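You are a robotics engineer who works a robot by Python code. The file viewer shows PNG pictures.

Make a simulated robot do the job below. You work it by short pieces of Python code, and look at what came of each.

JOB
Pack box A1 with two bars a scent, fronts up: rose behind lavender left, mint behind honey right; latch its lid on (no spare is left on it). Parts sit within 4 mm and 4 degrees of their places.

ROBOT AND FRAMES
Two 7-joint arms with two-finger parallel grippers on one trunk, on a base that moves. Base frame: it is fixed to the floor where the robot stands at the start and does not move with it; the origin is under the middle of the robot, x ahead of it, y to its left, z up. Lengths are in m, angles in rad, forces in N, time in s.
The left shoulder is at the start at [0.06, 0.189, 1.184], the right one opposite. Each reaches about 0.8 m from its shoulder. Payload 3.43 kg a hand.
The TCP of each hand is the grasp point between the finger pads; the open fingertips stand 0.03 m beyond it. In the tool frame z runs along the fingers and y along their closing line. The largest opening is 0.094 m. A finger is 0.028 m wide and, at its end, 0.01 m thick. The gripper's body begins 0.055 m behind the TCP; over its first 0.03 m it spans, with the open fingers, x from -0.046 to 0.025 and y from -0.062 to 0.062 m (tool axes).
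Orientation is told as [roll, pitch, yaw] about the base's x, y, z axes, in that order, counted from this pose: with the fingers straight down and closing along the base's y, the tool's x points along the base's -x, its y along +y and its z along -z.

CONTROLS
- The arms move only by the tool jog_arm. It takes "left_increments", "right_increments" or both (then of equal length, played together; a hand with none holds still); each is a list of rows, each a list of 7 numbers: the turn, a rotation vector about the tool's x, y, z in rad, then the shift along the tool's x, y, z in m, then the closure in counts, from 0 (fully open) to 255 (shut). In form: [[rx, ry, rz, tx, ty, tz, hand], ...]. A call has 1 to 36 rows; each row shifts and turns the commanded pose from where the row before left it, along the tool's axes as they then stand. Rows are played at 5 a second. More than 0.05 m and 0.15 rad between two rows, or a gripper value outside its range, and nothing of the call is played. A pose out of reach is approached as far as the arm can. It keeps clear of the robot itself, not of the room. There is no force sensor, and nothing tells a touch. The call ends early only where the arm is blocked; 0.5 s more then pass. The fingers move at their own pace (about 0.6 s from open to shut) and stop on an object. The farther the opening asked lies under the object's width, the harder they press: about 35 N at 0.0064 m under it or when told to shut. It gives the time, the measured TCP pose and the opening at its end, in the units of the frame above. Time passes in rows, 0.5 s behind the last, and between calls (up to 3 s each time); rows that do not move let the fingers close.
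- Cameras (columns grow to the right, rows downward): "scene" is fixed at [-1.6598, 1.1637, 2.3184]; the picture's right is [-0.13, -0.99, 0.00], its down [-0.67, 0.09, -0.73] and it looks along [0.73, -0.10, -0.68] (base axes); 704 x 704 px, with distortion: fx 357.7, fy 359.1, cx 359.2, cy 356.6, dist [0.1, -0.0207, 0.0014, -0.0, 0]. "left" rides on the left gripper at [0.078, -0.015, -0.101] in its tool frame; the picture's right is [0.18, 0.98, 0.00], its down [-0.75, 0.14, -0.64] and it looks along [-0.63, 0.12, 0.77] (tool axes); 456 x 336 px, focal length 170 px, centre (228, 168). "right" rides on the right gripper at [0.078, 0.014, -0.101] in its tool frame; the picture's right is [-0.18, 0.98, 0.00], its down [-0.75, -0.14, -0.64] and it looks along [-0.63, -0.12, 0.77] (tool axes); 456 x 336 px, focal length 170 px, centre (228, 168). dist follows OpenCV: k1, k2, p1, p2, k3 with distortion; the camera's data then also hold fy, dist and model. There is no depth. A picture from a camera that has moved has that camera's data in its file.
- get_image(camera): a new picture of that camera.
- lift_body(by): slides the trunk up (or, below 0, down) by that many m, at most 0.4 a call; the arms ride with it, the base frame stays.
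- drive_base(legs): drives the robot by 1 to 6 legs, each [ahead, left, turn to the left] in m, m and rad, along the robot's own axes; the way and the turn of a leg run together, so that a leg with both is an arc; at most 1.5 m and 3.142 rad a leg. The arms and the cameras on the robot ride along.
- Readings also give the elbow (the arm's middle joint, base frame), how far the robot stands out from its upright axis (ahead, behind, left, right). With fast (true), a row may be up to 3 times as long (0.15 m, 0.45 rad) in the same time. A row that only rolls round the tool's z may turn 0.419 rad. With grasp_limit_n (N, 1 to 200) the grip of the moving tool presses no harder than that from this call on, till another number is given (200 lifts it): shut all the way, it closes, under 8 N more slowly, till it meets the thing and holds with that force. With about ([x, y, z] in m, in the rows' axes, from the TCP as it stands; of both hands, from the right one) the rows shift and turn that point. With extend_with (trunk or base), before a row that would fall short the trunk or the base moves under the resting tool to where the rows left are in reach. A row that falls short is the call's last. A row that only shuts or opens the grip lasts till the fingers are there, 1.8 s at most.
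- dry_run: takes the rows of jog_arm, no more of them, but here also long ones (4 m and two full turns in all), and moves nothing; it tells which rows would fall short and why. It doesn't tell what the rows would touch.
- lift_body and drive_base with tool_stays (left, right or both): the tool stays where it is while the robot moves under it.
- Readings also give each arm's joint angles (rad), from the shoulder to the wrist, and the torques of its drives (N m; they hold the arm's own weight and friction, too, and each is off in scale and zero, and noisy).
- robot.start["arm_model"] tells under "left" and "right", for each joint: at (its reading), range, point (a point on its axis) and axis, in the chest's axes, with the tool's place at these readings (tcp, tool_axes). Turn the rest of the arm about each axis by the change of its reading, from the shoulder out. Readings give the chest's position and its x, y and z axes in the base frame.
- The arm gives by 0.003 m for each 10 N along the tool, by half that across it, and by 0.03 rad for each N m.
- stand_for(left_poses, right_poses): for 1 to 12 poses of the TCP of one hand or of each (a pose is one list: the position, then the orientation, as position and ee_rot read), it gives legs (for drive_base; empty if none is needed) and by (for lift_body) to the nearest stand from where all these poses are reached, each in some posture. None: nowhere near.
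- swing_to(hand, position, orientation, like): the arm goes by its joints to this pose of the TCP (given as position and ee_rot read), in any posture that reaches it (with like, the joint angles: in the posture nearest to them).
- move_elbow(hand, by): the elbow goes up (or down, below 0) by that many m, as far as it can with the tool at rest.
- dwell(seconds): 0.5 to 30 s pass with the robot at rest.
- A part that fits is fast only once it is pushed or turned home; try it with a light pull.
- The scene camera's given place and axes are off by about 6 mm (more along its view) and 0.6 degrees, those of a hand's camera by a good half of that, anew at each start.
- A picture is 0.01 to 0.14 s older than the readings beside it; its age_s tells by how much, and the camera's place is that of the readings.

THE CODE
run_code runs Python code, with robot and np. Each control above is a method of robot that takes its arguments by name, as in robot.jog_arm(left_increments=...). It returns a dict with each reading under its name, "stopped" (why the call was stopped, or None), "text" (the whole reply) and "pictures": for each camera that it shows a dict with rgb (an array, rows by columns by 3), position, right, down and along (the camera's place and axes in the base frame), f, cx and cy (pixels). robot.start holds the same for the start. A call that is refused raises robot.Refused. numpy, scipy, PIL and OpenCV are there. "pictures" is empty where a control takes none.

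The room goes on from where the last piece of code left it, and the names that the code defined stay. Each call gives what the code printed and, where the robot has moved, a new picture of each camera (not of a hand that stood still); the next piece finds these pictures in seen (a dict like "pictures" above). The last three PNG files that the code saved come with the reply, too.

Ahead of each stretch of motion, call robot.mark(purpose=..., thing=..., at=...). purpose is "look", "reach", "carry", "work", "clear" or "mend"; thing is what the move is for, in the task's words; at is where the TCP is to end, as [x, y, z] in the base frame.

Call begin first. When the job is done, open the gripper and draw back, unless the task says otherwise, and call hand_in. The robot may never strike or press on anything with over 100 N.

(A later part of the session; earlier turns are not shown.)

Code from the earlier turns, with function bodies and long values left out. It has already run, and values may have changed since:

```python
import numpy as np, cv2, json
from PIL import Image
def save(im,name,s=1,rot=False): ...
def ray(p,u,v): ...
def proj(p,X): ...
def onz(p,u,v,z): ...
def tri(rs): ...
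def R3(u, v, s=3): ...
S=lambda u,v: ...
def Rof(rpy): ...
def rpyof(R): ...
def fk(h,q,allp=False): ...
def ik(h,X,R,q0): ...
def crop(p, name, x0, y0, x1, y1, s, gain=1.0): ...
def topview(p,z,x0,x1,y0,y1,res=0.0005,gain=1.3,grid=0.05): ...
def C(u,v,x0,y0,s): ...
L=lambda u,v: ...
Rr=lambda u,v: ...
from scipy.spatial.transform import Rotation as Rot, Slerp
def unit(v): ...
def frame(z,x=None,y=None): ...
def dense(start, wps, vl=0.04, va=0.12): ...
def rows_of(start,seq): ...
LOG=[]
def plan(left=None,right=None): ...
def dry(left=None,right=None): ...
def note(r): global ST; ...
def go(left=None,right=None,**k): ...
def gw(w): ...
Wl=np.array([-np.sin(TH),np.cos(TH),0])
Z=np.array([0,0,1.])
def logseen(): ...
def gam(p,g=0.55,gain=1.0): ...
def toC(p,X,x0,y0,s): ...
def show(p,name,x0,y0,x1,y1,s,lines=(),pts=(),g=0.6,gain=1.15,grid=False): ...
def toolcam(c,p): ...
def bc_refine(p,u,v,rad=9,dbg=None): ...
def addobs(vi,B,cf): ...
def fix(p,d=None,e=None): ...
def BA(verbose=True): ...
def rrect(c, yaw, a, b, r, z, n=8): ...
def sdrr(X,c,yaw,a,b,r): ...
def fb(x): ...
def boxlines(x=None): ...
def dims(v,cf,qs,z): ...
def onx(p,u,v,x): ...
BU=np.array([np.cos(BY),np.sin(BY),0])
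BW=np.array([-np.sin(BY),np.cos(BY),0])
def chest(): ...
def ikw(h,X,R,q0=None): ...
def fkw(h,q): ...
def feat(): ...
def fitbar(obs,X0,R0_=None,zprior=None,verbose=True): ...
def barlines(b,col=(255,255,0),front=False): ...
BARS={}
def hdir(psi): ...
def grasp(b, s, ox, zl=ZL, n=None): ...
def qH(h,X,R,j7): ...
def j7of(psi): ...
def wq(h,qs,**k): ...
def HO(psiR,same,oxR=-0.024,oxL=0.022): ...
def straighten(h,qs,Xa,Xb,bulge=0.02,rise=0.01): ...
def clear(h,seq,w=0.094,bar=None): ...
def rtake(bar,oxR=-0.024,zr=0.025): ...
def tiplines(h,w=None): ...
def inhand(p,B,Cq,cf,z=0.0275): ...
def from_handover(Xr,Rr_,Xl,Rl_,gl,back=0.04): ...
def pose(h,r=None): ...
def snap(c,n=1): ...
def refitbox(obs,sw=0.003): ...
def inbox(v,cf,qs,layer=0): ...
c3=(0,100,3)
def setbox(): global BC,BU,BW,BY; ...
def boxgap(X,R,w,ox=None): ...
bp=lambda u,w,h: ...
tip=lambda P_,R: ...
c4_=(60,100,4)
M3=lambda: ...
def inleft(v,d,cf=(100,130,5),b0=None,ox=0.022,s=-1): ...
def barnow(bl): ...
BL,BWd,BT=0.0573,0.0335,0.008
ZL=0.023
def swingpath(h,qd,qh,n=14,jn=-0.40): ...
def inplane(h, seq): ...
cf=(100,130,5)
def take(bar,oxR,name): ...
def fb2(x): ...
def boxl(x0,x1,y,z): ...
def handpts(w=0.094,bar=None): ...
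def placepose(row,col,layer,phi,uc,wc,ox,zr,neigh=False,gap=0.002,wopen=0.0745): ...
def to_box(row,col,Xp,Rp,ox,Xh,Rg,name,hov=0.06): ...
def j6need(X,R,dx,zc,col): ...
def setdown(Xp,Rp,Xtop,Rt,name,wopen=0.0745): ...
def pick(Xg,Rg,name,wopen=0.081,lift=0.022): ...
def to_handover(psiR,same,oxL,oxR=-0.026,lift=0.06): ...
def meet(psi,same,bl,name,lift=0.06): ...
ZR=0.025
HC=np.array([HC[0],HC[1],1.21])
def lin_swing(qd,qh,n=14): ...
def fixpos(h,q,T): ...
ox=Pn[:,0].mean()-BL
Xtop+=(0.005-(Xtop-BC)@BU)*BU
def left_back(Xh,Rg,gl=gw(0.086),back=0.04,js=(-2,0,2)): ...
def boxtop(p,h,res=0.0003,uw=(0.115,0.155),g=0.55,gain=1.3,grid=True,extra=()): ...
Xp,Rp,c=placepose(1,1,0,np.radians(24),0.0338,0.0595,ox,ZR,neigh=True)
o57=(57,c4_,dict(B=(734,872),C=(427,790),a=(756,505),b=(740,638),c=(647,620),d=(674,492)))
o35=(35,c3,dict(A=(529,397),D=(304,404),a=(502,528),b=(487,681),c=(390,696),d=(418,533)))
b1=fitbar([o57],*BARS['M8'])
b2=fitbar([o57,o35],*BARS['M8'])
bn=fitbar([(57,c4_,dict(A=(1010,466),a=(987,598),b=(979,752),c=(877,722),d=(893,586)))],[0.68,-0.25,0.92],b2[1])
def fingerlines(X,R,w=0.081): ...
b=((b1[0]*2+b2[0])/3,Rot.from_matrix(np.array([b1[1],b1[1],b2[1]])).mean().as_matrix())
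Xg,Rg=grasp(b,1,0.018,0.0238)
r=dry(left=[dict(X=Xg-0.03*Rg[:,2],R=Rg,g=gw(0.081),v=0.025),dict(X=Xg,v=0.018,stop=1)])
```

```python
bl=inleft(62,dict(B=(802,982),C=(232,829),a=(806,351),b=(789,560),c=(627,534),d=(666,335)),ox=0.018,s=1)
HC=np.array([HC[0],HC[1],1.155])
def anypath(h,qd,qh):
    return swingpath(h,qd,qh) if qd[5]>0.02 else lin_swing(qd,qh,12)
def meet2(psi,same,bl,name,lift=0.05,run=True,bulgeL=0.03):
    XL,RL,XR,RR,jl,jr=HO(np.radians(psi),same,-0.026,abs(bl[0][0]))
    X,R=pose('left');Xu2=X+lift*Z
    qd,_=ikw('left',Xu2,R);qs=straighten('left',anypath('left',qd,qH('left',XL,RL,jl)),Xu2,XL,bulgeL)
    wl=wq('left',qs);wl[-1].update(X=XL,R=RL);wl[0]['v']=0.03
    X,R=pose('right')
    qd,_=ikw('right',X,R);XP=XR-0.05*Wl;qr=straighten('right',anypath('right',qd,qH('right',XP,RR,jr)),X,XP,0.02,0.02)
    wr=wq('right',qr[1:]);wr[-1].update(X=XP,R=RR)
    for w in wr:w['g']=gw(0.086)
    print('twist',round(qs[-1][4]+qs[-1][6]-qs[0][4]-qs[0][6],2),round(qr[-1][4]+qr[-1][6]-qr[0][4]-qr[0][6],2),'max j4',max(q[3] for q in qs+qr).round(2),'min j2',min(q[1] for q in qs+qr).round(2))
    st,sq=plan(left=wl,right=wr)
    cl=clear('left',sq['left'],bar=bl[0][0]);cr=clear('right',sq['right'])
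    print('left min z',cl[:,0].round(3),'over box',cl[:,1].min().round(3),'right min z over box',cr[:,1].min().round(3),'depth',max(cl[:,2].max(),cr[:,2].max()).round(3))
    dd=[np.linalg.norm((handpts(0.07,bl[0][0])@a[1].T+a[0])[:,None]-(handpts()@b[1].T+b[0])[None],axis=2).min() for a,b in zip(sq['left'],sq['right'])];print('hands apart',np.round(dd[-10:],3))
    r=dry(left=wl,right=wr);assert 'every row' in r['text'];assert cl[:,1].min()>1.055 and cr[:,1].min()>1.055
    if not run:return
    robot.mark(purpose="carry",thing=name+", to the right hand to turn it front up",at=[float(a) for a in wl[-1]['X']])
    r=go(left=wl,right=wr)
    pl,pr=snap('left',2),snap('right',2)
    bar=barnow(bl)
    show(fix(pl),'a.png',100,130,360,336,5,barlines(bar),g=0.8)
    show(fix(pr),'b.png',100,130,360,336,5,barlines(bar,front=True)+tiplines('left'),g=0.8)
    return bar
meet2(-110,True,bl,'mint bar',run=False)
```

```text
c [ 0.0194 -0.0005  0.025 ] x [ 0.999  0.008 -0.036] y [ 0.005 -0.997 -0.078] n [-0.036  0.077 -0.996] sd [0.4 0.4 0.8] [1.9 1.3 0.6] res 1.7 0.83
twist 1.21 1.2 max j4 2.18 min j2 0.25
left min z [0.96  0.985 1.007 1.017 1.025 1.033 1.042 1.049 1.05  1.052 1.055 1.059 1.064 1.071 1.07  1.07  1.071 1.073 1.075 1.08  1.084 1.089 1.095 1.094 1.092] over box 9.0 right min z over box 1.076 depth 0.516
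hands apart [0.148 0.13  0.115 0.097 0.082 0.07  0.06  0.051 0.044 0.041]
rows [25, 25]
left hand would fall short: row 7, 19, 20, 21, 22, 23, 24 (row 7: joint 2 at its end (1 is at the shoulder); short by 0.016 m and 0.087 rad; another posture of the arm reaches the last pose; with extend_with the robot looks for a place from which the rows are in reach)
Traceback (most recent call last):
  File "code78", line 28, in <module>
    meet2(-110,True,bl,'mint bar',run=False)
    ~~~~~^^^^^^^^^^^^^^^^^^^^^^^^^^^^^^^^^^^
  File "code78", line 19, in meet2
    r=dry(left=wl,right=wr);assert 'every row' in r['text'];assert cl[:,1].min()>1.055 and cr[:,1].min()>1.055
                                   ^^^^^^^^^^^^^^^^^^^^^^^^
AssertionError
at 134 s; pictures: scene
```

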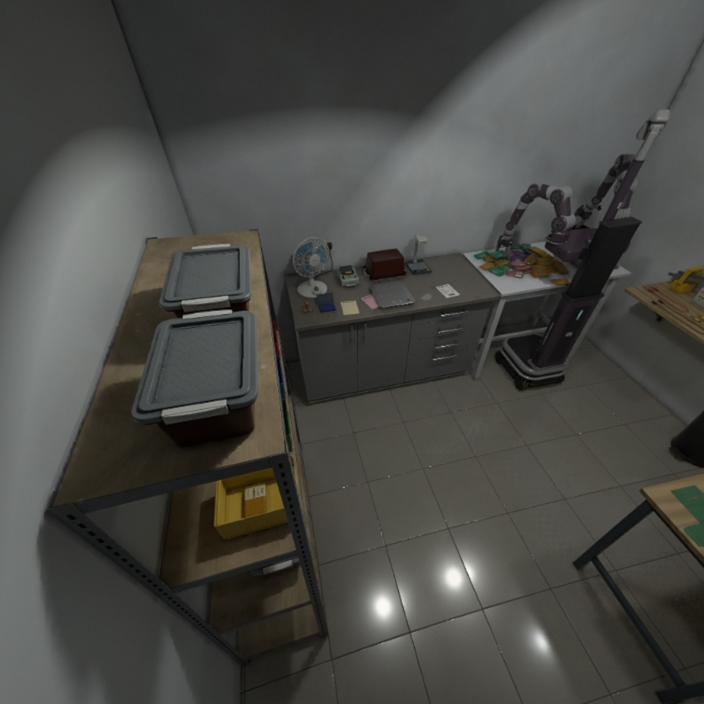

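```python
XL,RL,XR,RR,jl,jr=HO(np.radians(-110),True,-0.026,abs(bl[0][0]))
X,R=pose('left');Xu2=X+0.05*Z
qd,_=ikw('left',Xu2,R);print(qd)
qs=straighten('left',swingpath('left',qd,qH('left',XL,RL,jl)),Xu2,XL,0.03)
for q in qs:print(q.round(2),fkw('left',q)[0].round(3))
wl=wq('left',qs);st,sq=plan(left=wl);print(inplane('left',sq['left']))
for jn in(-0.3,-0.4,-0.5):
  for bu in(0.0,0.03):
    qs=straighten('left',swingpath('left',qd,qH('left',XL,RL,jl),jn=jn),Xu2,XL,bu)
    wl=wq('left',qs);wl[-1].update(X=XL,R=RL);wl[0]['v']=0.03
    print(jn,bu);r=dry(left=wl)
```

```text
[ 0.3535  0.389   0.8467  1.5856  0.1751  0.2299 -1.8132]
[ 0.35  0.39  0.85  1.59  0.18  0.23 -1.81] [ 0.741 -0.267  1.039]
[ 0.32  0.39  0.82  1.61  0.    0.23 -1.64] [ 0.742 -0.271  1.043]
[ 0.29  0.35  0.81  1.71  0.    0.1  -1.64] [ 0.747 -0.281  1.053]
[ 0.26  0.31  0.79  1.8   0.   -0.02 -1.64] [ 0.751 -0.291  1.063]
[ 0.23  0.28  0.77  1.88  0.   -0.15 -1.64] [ 0.755 -0.301  1.072]
[ 0.2   0.27  0.76  1.96  0.   -0.27 -1.64] [ 0.758 -0.312  1.081]
[ 0.17  0.26  0.75  2.02  0.   -0.4  -1.64] [ 0.762 -0.322  1.089]
[ 0.15  0.25  0.7   2.08 -0.08 -0.43 -1.4 ] [ 0.767 -0.336  1.1  ]
[ 0.14  0.25  0.65  2.12 -0.26 -0.45 -1.07] [ 0.771 -0.352  1.112]
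[ 0.15  0.25  0.6   2.15 -0.54 -0.47 -0.64] [ 0.776 -0.373  1.125]
[ 0.18  0.26  0.54  2.17 -0.88 -0.54 -0.15] [ 0.779 -0.398  1.138]
[ 0.2   0.31  0.5   2.15 -1.19 -0.68  0.31] [ 0.78  -0.428  1.15 ]
[ 0.23  0.41  0.48  2.1  -1.42 -0.91  0.69] [ 0.778 -0.463  1.159]
[ 0.21  0.59  0.47  1.99 -1.58 -1.21  1.  ] [ 0.77  -0.504  1.163]
[ 0.12  0.87  0.44  1.78 -1.69 -1.57  1.26] [ 0.759 -0.55   1.162]
[(5.0, -2.3), (6.0, -1.3), (11.0, -0.1), (18.0, -0.1), (25.0, -0.2), (30.0, -1.0), (31.0, -3.4), (32.0, -6.8), (32.0, -11.1), (31.0, -16.0), (31.0, -21.1), (29.0, -26.6), (28.0, -32.3), (26.0, -37.9), (23.0, -43.7), (20.0, -49.5), (17.0, -55.2), (12.0, -60.8), (7.0, -66.5), (-1.0, -71.8), (-14.0, -76.8), (-37.0, -81.1), (-73.0, -83.2), (-90.0, -83.3)]
-0.3 0.0
rows [24]
left hand would fall short: row 18, 19, 20, 21, 22, 23 (row 18: joint 6 at its end (1 is at the shoulder); short by 0.011 m and 0.122 rad; another posture of the arm reaches the last pose; with extend_with the robot looks for a place from which the rows are in reach)
-0.3 0.03
rows [24]
left hand would fall short: row 18, 19, 20, 21, 22, 23 (row 18: joint 6 at its end (1 is at the shoulder); short by 0.013 m and 0.14 rad; another posture of the arm reaches the last pose; with extend_with the robot looks for a place from which the rows are in reach)
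-0.4 0.0
rows [25]
every row is in reach
-0.4 0.03
rows [25]
left hand would fall short: row 7, 19, 20, 21, 22, 23, 24 (row 7: joint 2 at its end (1 is at the shoulder); short by 0.017 m and 0.087 rad; another posture of the arm reaches the last pose; with extend_with the robot looks for a place from which the rows are in reach)
-0.5 0.0
rows [25]
every row is in reach
-0.5 0.03
rows [26]
every row is in reach
at 134 s; pictures: scene
```

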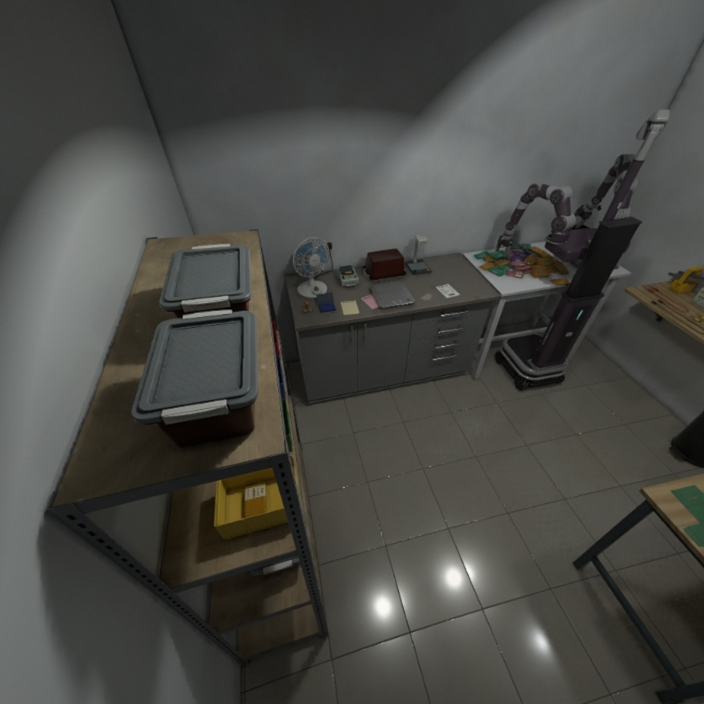

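```python
JN=-0.55
def anypath(h,qd,qh):
    return swingpath(h,qd,qh,jn=JN) if qd[5]>0.02 else lin_swing(qd,qh,12)
bar=meet2(-110,True,bl,'mint bar',bulgeL=0.005)
```

```text
twist 1.21 1.2 max j4 2.28 min j2 0.22
left min z [0.959 0.984 1.006 1.016 1.024 1.032 1.041 1.048 1.052 1.053 1.055 1.057 1.062 1.067 1.072 1.071 1.071 1.072 1.073 1.076 1.08  1.085 1.09  1.095 1.094 1.092] over box 9.0 right min z over box 1.076 depth 0.516
hands apart [0.133 0.116 0.101 0.088 0.076 0.065 0.057 0.049 0.044 0.041]
rows [26, 26]
every row is in reach
left rows 26 t 139.8 pos [ 0.7589 -0.5493  1.1637] err mm [-0.3  0.7  2. ] rot err [-0.     0.002  0.001] w 0.0681 q [0.119, 0.869, 0.461, 1.775, -1.689, -1.576, 1.258]
right rows 26 t 139.8 pos [ 0.7266 -0.6544  1.1454] err mm [-0.5 -2.  -0.7] rot err [ 0.    -0.002  0.003] w 0.0862 q [0.318, 1.058, 0.208, 2.014, -1.887, -1.527, 1.089]
chest [0.3775, -0.6126, 1.3266] log 62
snap left 63
snap right 64
at 140 s; pictures: scene, right, left, a.png, b.png
```

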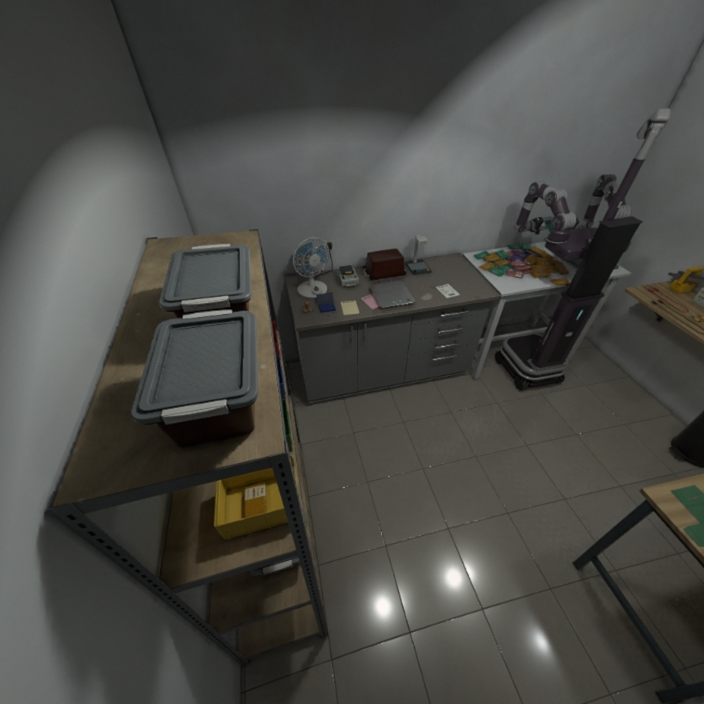

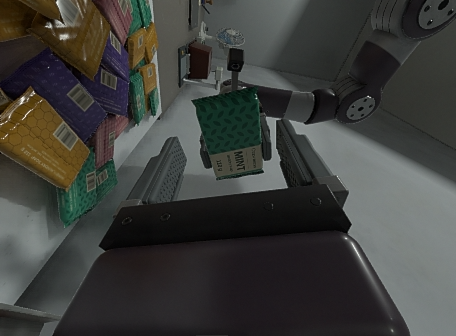

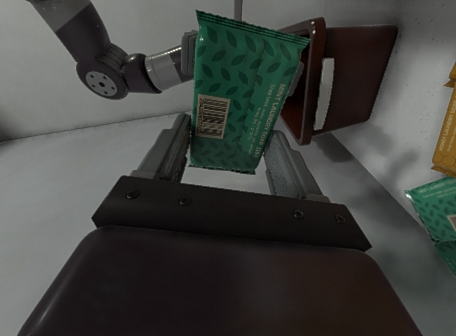

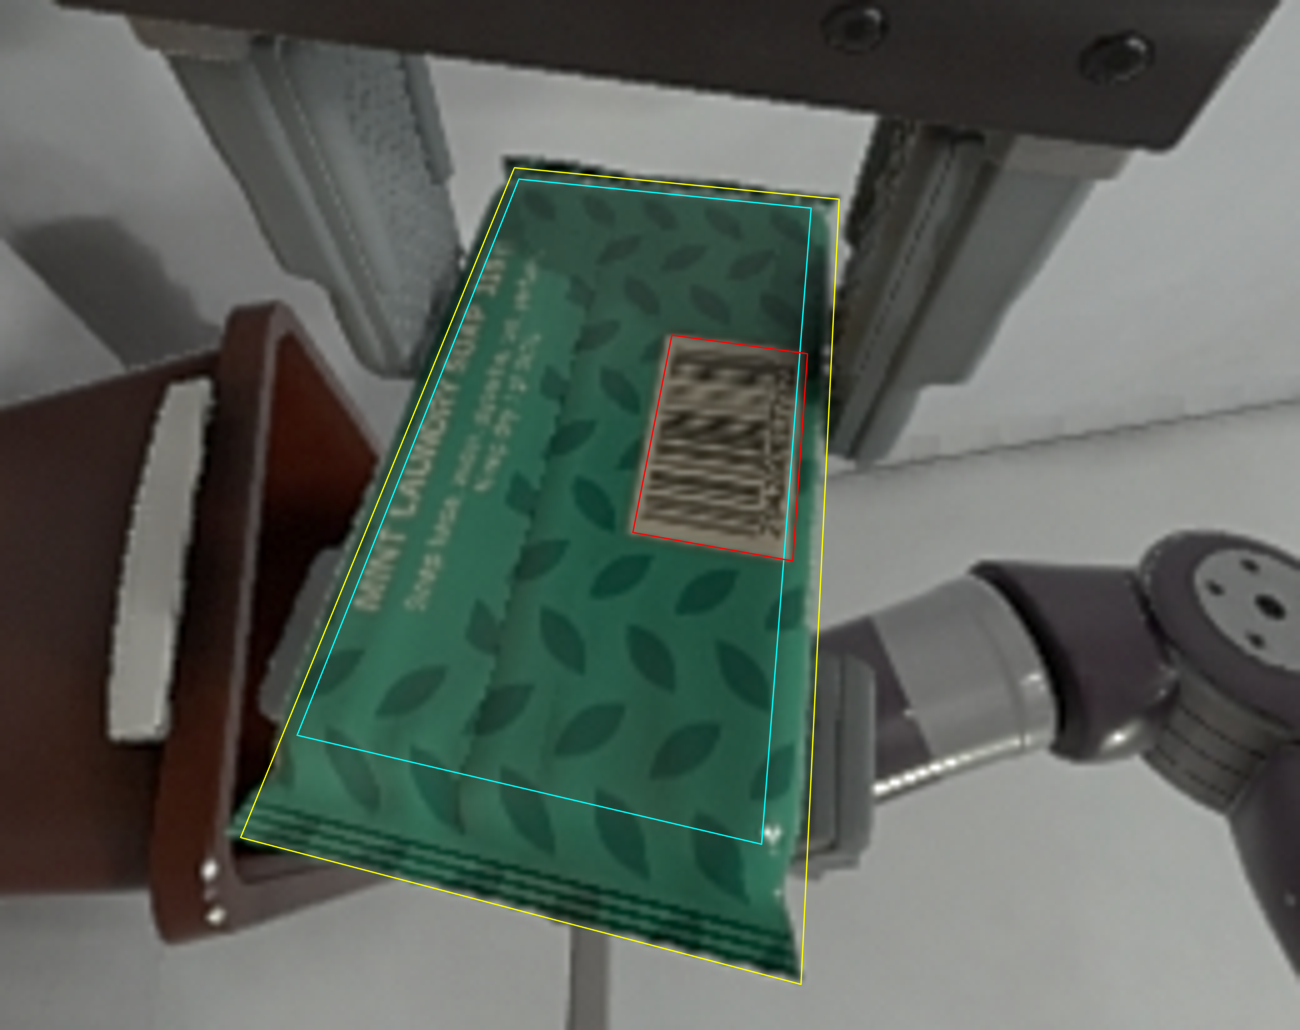

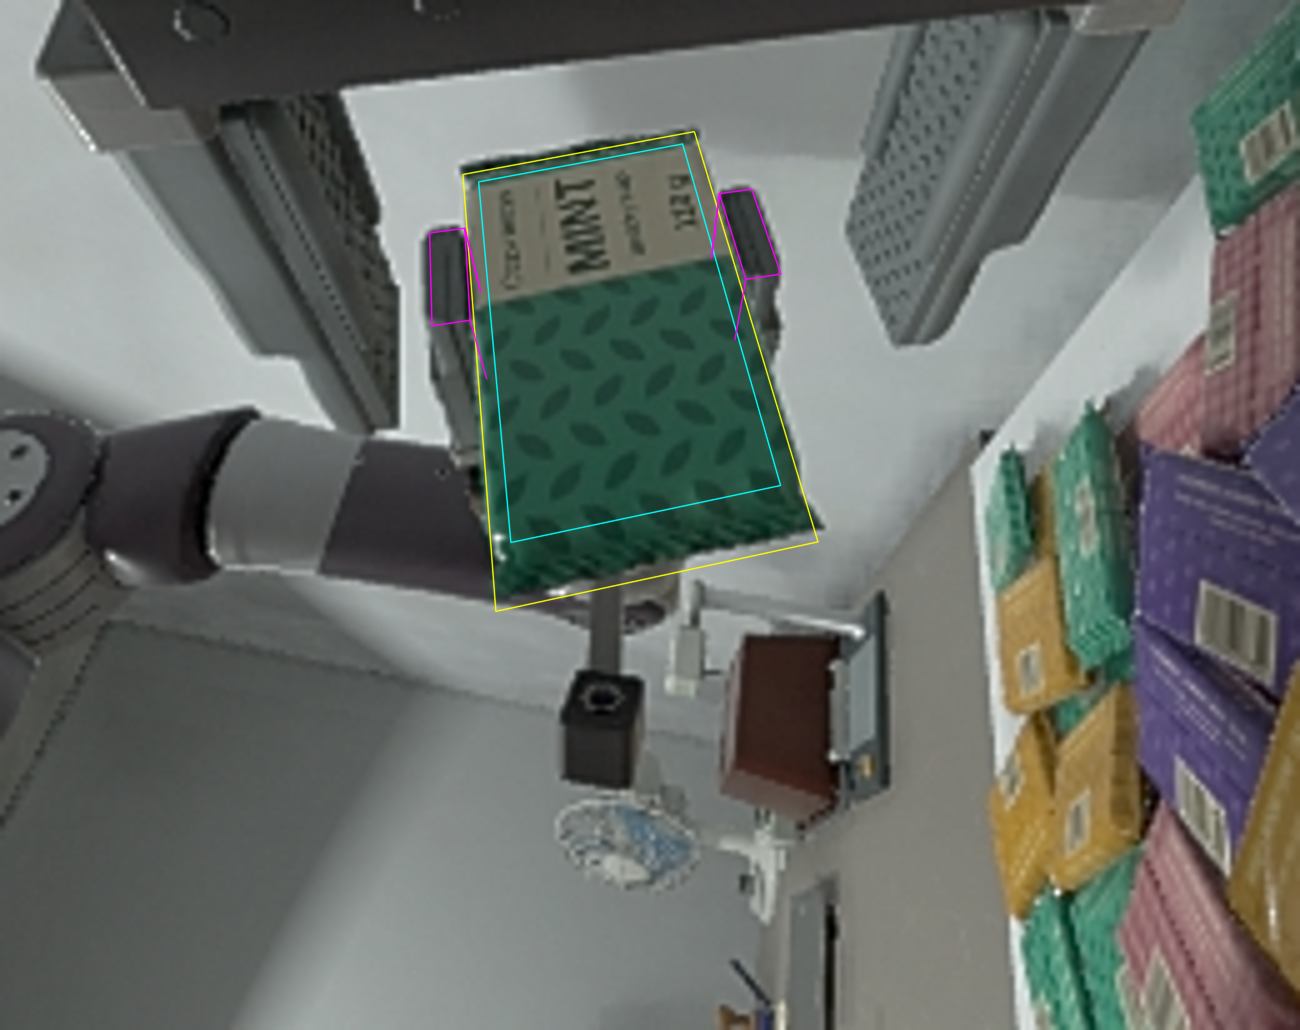

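```python
def match(view,cf_,bar,pts):
    F=feat();p=fix(LOG[view]);out={}
    for q in pts:
        k=min('ABCD',key=lambda k:np.linalg.norm(proj(p,(bar[1]@np.array(F[k])+bar[0])[None])[0]-np.array(C(*q,*cf_))))
        out[k]=q
    return out
dR=match(64,cf,bar,[(499,596),(822,527),(460,165),(697,128)]);print(dR)
b2=fitbar([(63,cf,dict(B=(802,982),C=(232,829),A=(842,200),D=(505,157),a=(806,351),b=(789,560),c=(627,534),d=(666,335))),(64,cf,dR)],*bar)
XL_,RL_=pose('left');print('in left',RL_.T@(b2[0]-XL_),(RL_.T@b2[1]).round(3))
```

```text
{'B': (499, 596), 'C': (822, 527), 'A': (460, 165), 'D': (697, 128)}
c [ 0.7438 -0.576   1.1564] x [-0.934 -0.075 -0.349] y [-0.351  0.022  0.936] n [-0.063  0.997 -0.047] sd [0.4 0.7 0.3] [1.3 0.4 1. ] res 2.2 1.11
in left [0.0191 0.0002 0.0252] [[ 1.     0.009 -0.026]
 [ 0.01  -0.998  0.058]
 [-0.026 -0.058 -0.998]]
at 140 s; pictures: none, as the robot has not moved
```

```python
def rtake(bar,oxR=-0.024,zr=0.025):
    XR_,RR_=pose('right');RLh=pose('left')[1]
    x=RLh[:,0]*np.sign(RLh[:,0]@RR_[:,0])
    R=frame(unit(0.75*bar[1][:,2]-0.25*RLh[:,2]),x=x)
    return bar[0]-R@[oxR,0,zr],R
ZR=0.0245
p=take(b2,-0.024,'mint bar')
show(fix(p),'a.png',100,130,360,336,5,barlines(b2,front=True)+tiplines('left'),g=0.8)
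show(fix(LOG[64]),'b.png',256,100,456,336,5,g=0.8)
show(fix(LOG[24]),'c.png',256,100,456,336,5,g=0.8)
```

```text
move [-0.0024  0.0027  0.0512] left tcp in right [-0.0426  0.0013  0.0501]
rows [6]
every row is in reach
right rows 6 t 141.8 pos [ 0.7245 -0.6021  1.1491] err mm [ 1.4  0.3 -0. ] rot err [-0.007 -0.003  0.002] w 0.0682 q [0.147, 1.0, 0.237, 2.082, -1.676, -1.508, 1.042]
chest [0.3775, -0.6123, 1.3266] log 64
snap right 65
at 142 s; pictures: scene, right, a.png, b.png, c.png
```

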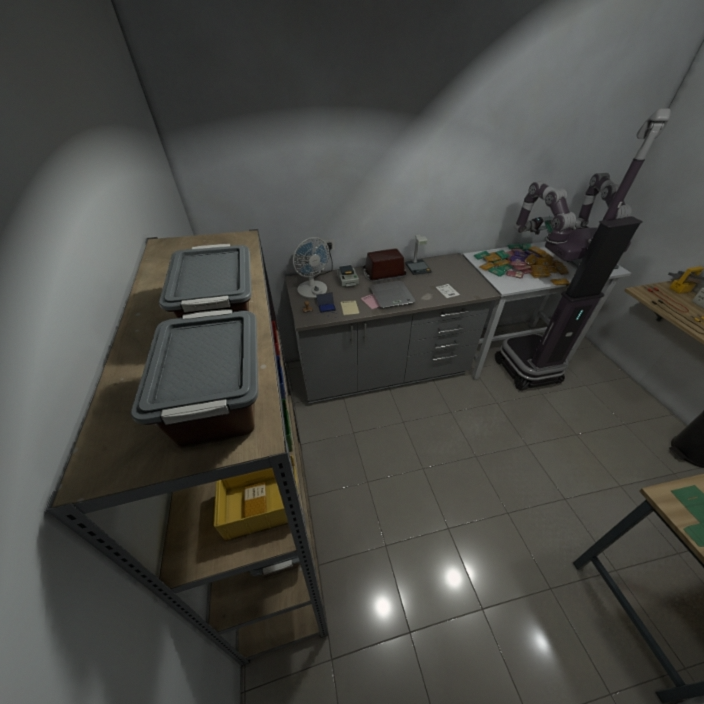

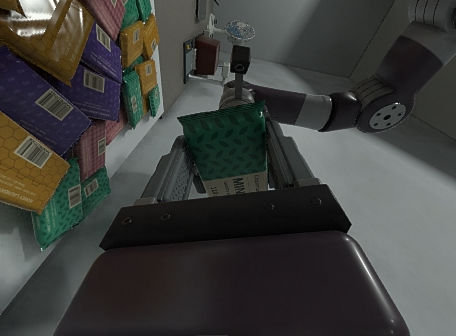

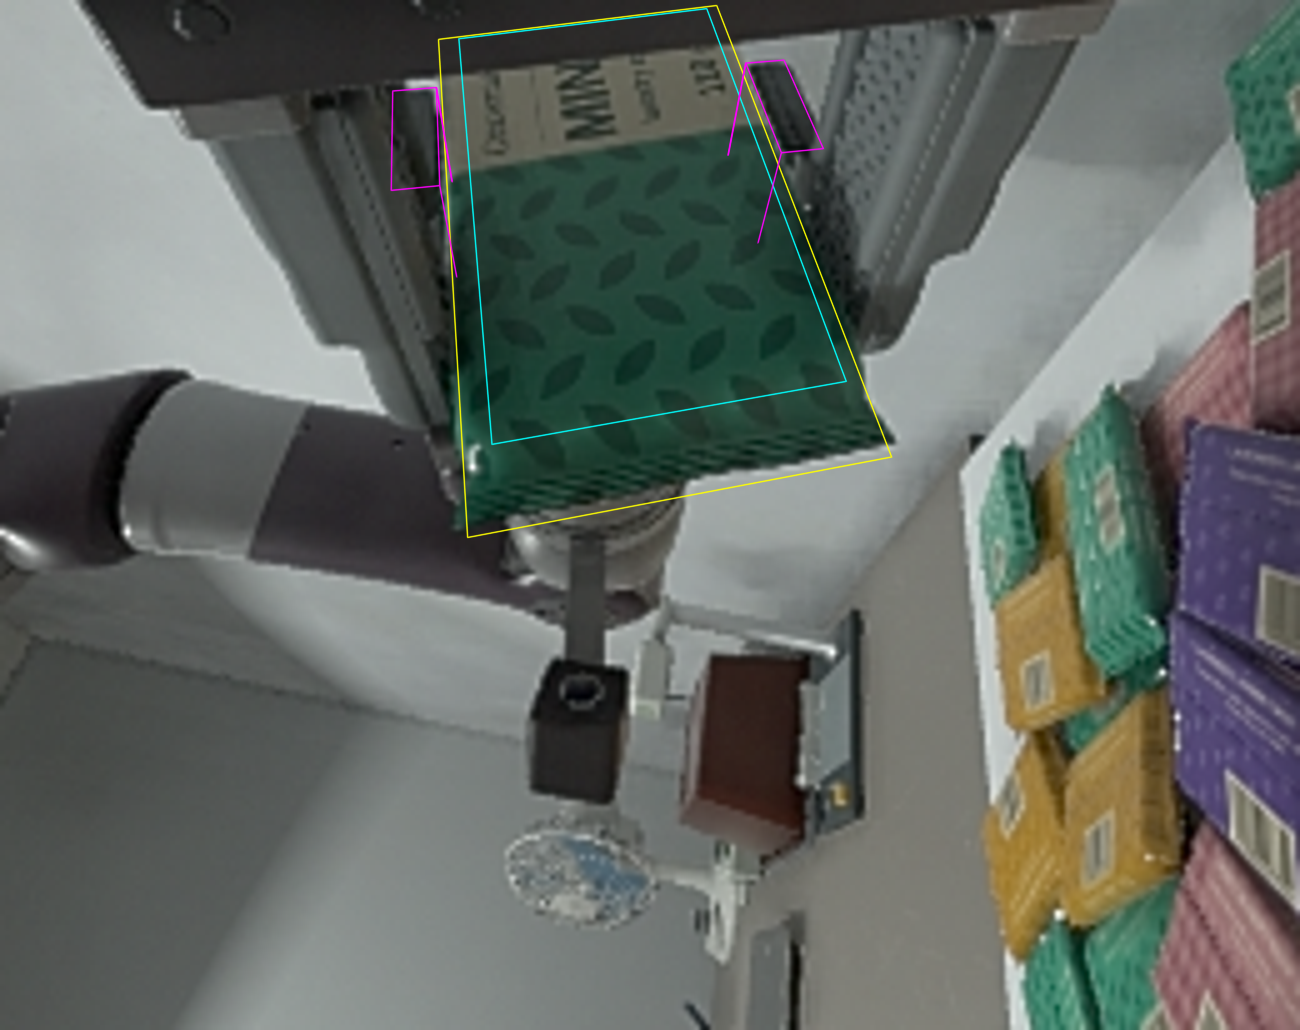

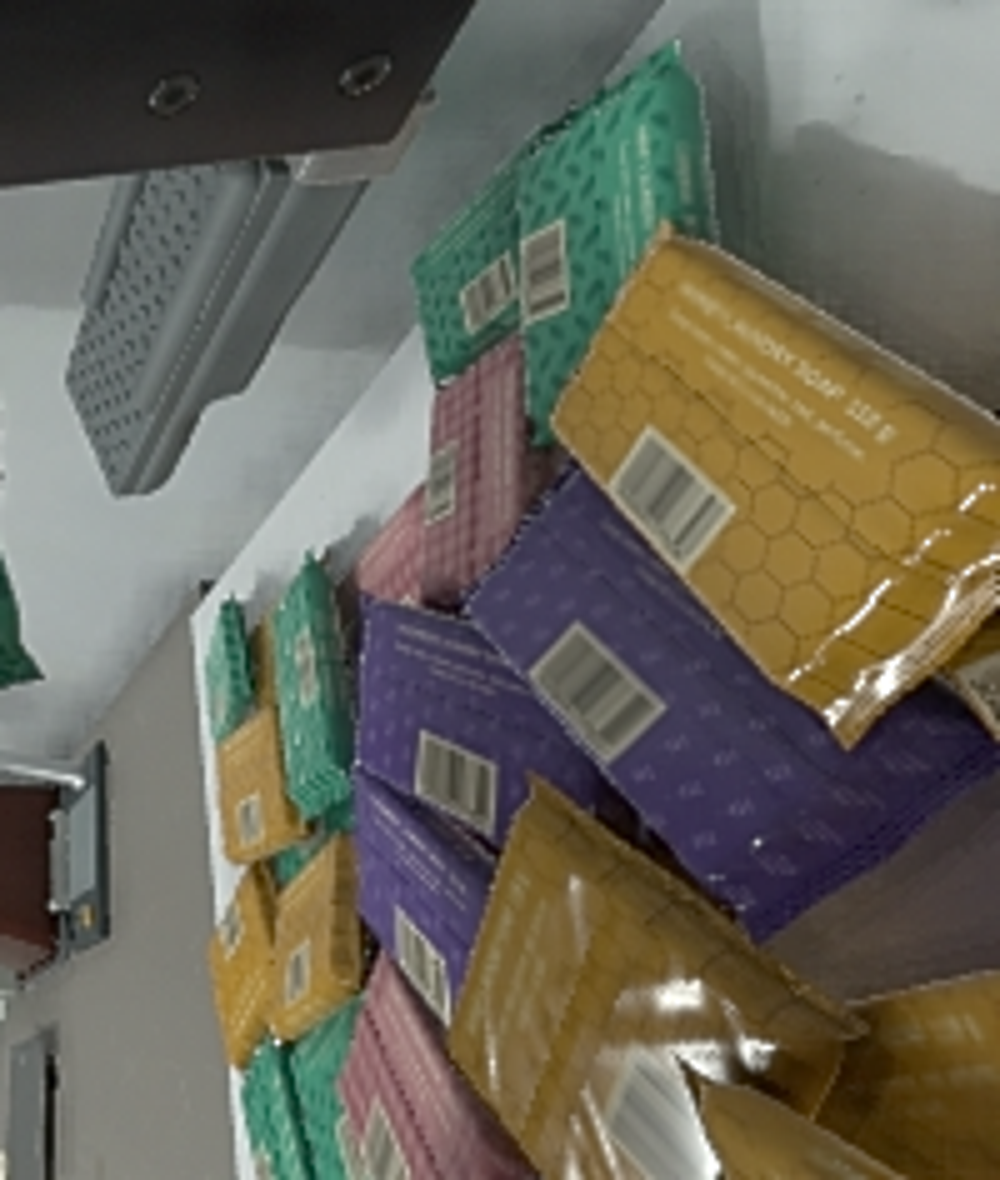

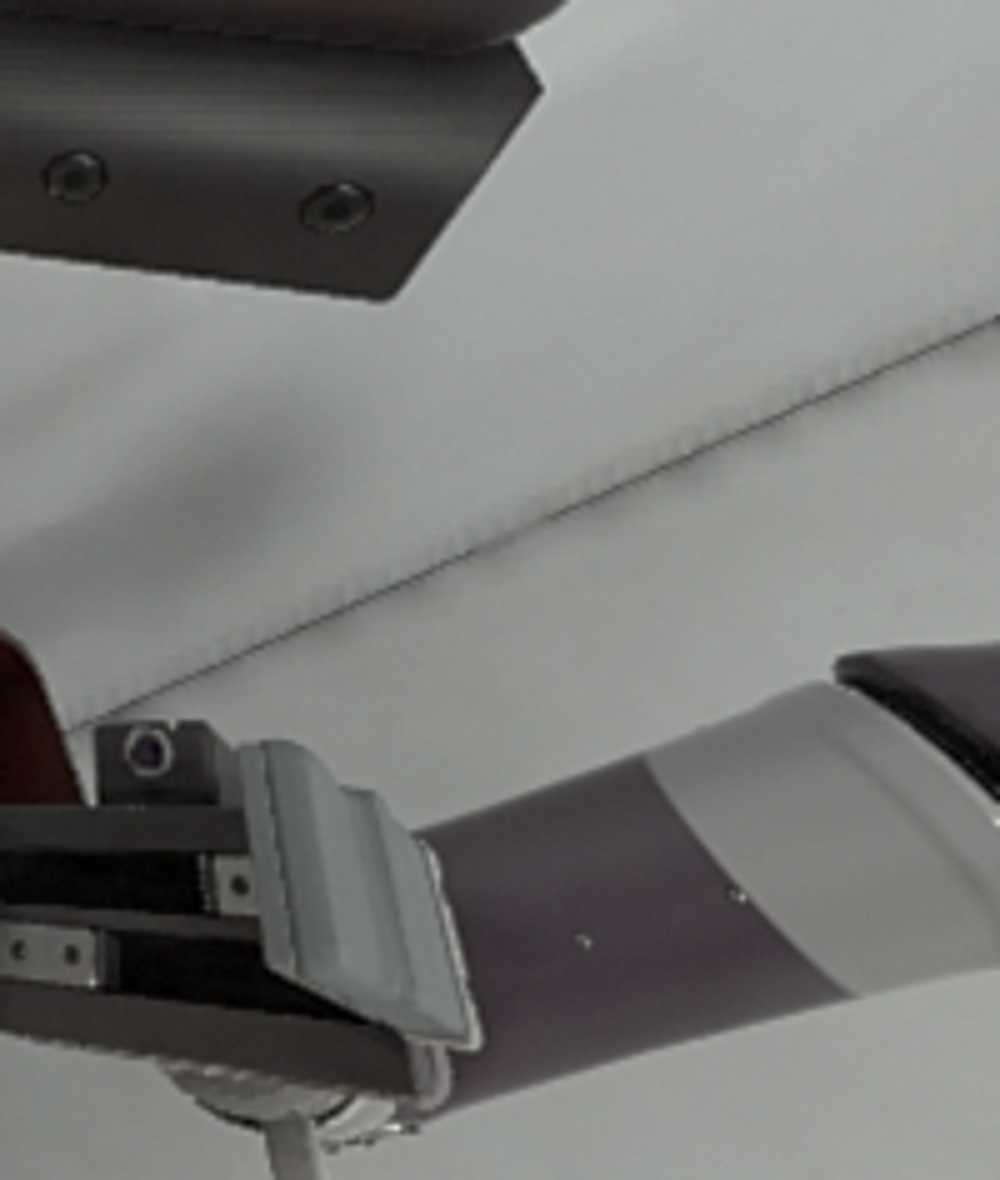

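```python
Pn=inhand(LOG[65],(455,529),(897,442),cf,ZR);ox=Pn[:,0].mean()-BL;print('ox',ox)
c64=(256,100,5)
oH64=(64,c64,dict(A=(848,748),B=(551,422),C=(668,222),a=(683,573),b=(609,484),c=(650,426),d=(737,508)))
oL64=(64,c64,dict(B=(464,608),A=(752,945),a=(606,762),b=(529,672),c=(579,621),d=(667,706)))
BARS['H5']=fitbar([oH64],[0.77,-0.58,0.94]);BARS['L2']=fitbar([oL64],[0.73,-0.53,0.93])
show(fix(LOG[64]),'a.png',256,100,456,336,5,barlines(BARS['H5'])+barlines(BARS['L2'],(0,255,0)),g=0.8)
show(fix(LOG[24]),'b.png',0,100,200,336,5,barlines(BARS['H5'])+barlines(BARS['L2'],(0,255,0)),g=0.8)
show(fix(LOG[6]),'c.png',0,0,456,336,3,barlines(BARS['H5'])+barlines(BARS['L2'],(0,255,0)),g=0.8)
```

```text
near end in tool [[ 0.0336  0.0349  0.0245]
 [ 0.0322 -0.0359  0.0245]]
ox -0.024405483950435396
c [ 0.786  -0.5803  0.9412] x [ 0.906  0.423 -0.009] y [-0.423  0.906 -0.002] n [0.007 0.006 1.   ] sd [1.9 3.2 3.1] [1.3 1.3 1.3] res 1.3 0.61
c [ 0.7508 -0.5287  0.9328] x [0.817 0.576 0.034] y [-0.554  0.767  0.324] n [ 0.16  -0.283  0.946] sd [1.7 4.9 3.7] [1.6 2.1 1.3] res 0.6 0.35
at 142 s; pictures: a.png, b.png, c.png
```

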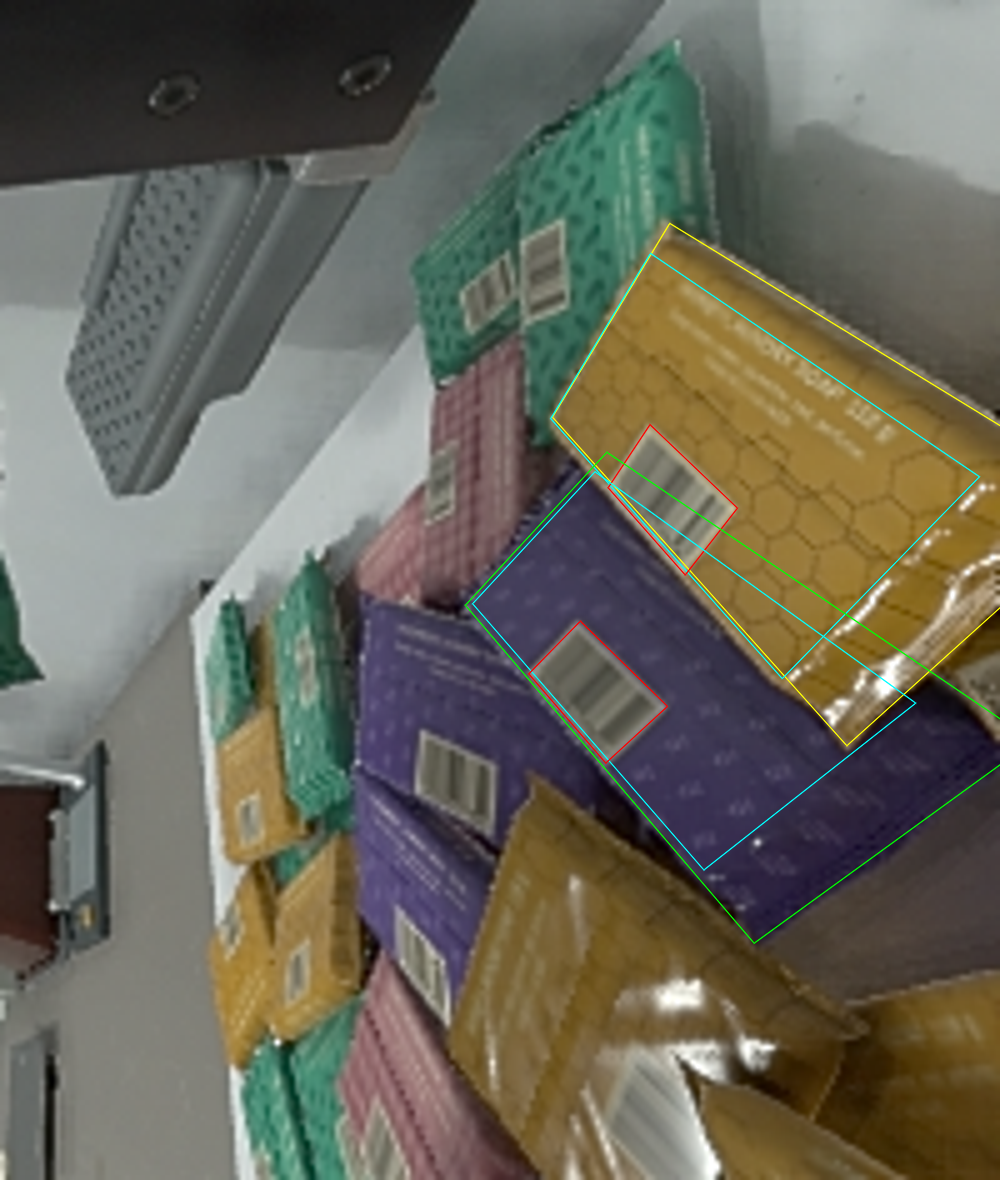

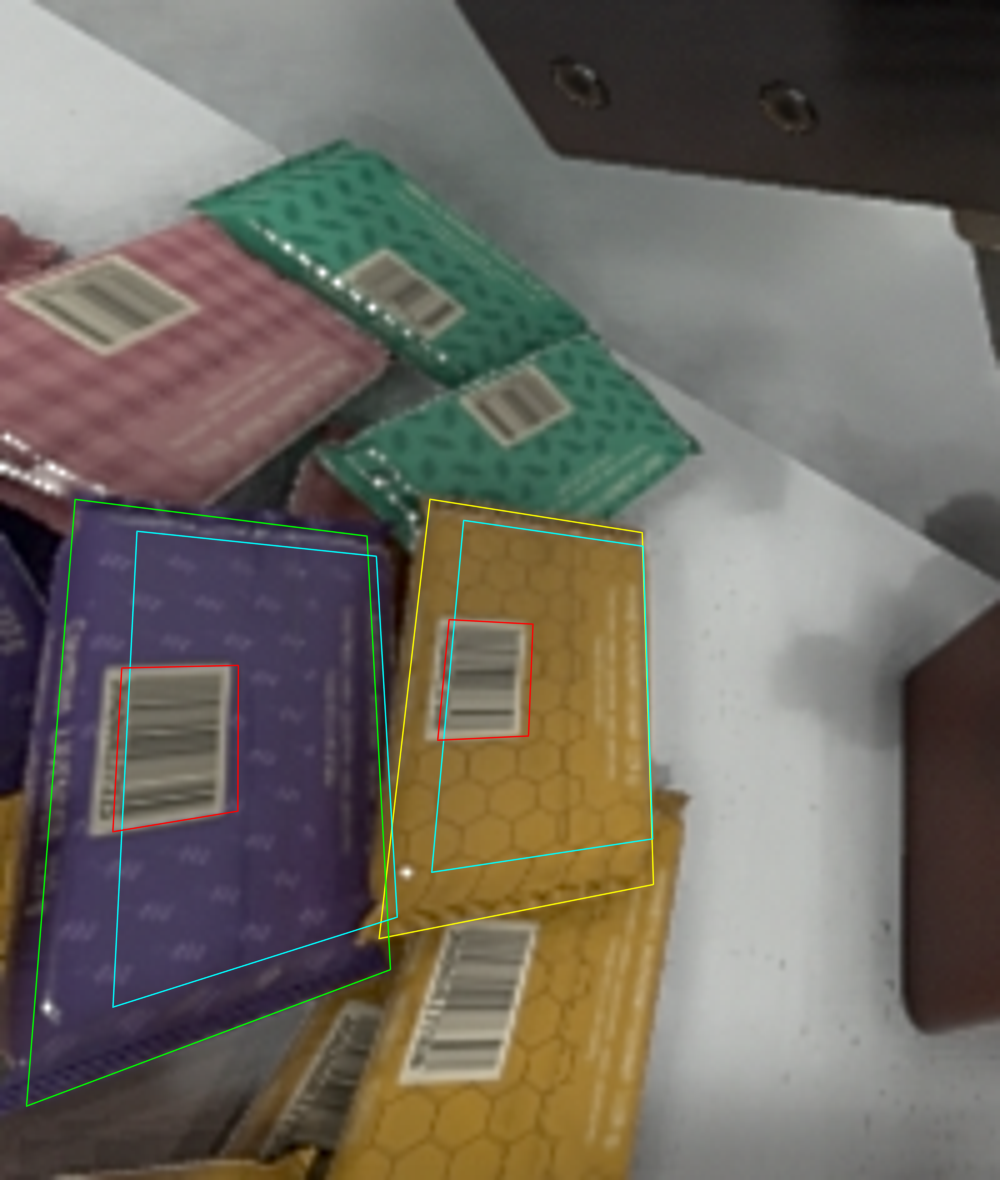

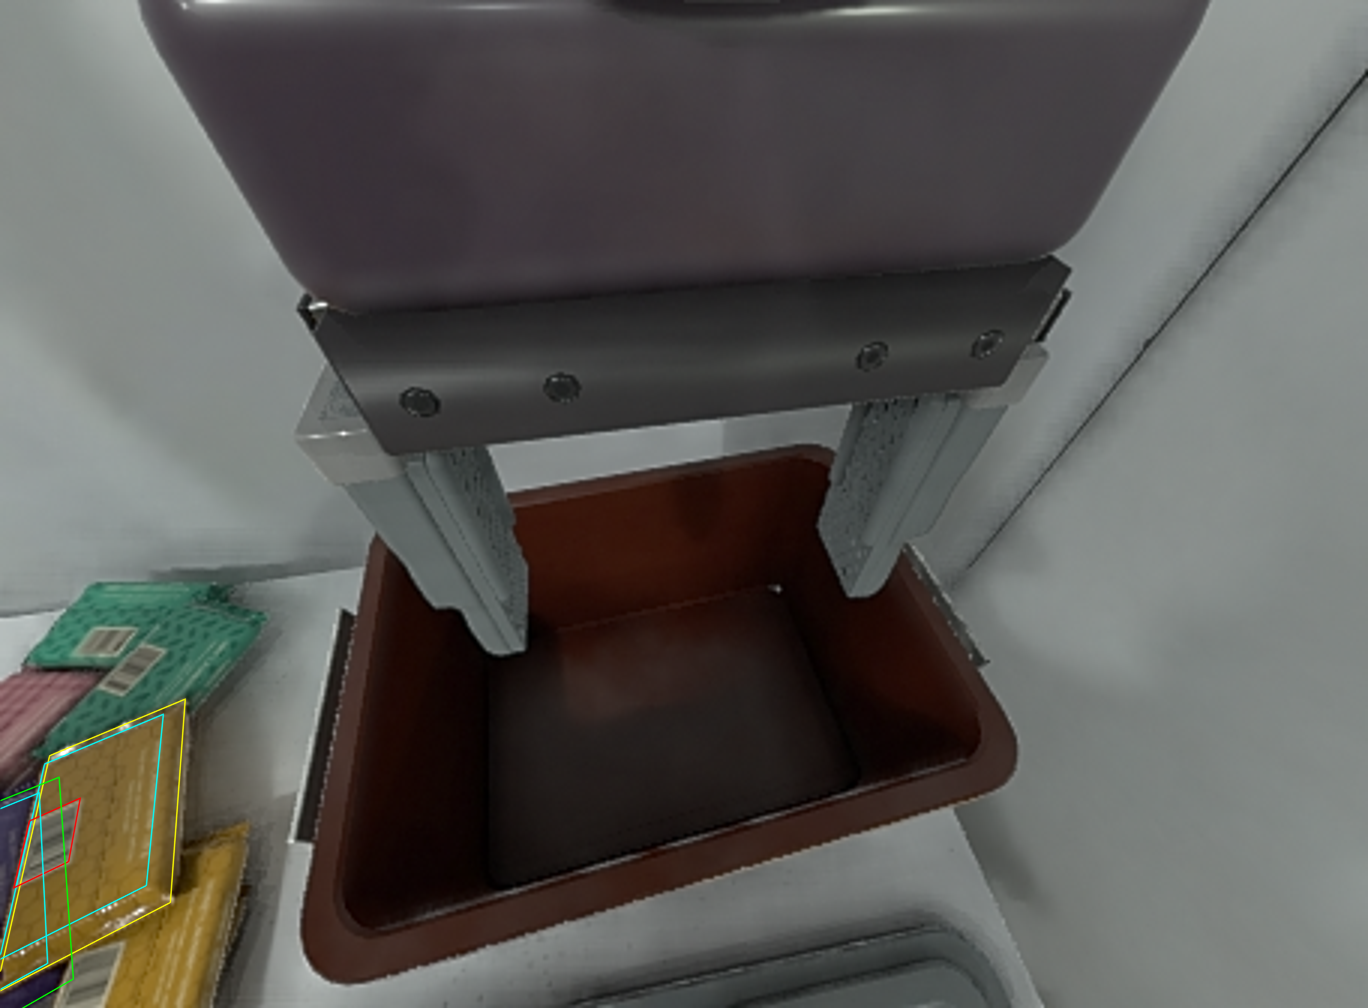

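```python
c24=(0,100,5)
oH24=(24,c24,dict(A=(358,942),a=(427,739),b=(438,620),c=(526,625),d=(523,737)))
oL24=(24,c24,dict(B=(68,497),a=(88,836),b=(104,668),c=(232,664),d=(228,815)))
BARS['H5']=fitbar([oH64,oH24],*BARS['H5']);BARS['L2']=fitbar([oL64,oL24],*BARS['L2'])
def tipsin(Xg,Rg,b,w=0.081):
    for s in(1,-1):
        Q=np.array([(a*0.014,s*(w/2+t),0.03) for a,t in((1,0),(1,0.01),(-1,0.01),(-1,0))])@Rg.T+Xg
        print(s,Q.mean(0).round(3),np.round((Q-b[0])@b[1]*1000,1).tolist())
for oxx in(-0.018,0.018):
    Xg,Rg=grasp(BARS['H5'],-1,oxx,ZL);print(oxx,Xg);tipsin(Xg,Rg,BARS['L2'],0.078)
ls=barlines(BARS['H5'])+barlines(BARS['L2'],(0,255,0))
show(fix(LOG[24]),'b.png',0,100,200,336,5,ls+fingerlines(Xg,Rg,0.078),g=0.8)
```

```text
c [ 0.7861 -0.5791  0.9402] x [ 0.911  0.413 -0.002] y [-0.413  0.91  -0.016] n [-0.005  0.016  1.   ] sd [0.4 0.4 0.5] [1.1 0.7 0.7] res 1.9 0.91
c [ 0.7508 -0.5278  0.9326] x [0.827 0.561 0.041] y [-0.55   0.793  0.261] n [ 0.114 -0.239  0.964] sd [0.4 0.5 0.7] [1.6 1.1 0.6] res 1.9 0.99
-0.018 [ 0.7696 -0.5862  0.9632]
1 [ 0.752 -0.547  0.932] [[-24.5, -17.6, 5.8], [-22.9, -8.2, 3.0], [4.7, -13.0, 3.1], [3.0, -22.5, 5.9]]
-1 [ 0.788 -0.627  0.934] [[-37.6, -91.3, 27.7], [-39.3, -100.8, 30.5], [-11.7, -105.7, 30.6], [-10.1, -96.2, 27.8]]
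0.018 [ 0.8024 -0.5713  0.9631]
1 [ 0.784 -0.532  0.932] [[10.9, -23.9, 5.9], [12.6, -14.4, 3.1], [40.2, -19.3, 3.2], [38.5, -28.8, 6.0]]
-1 [ 0.821 -0.612  0.934] [[-2.2, -97.6, 27.8], [-3.9, -107.1, 30.6], [23.7, -111.9, 30.7], [25.4, -102.5, 27.9]]
at 142 s; pictures: b.png
```

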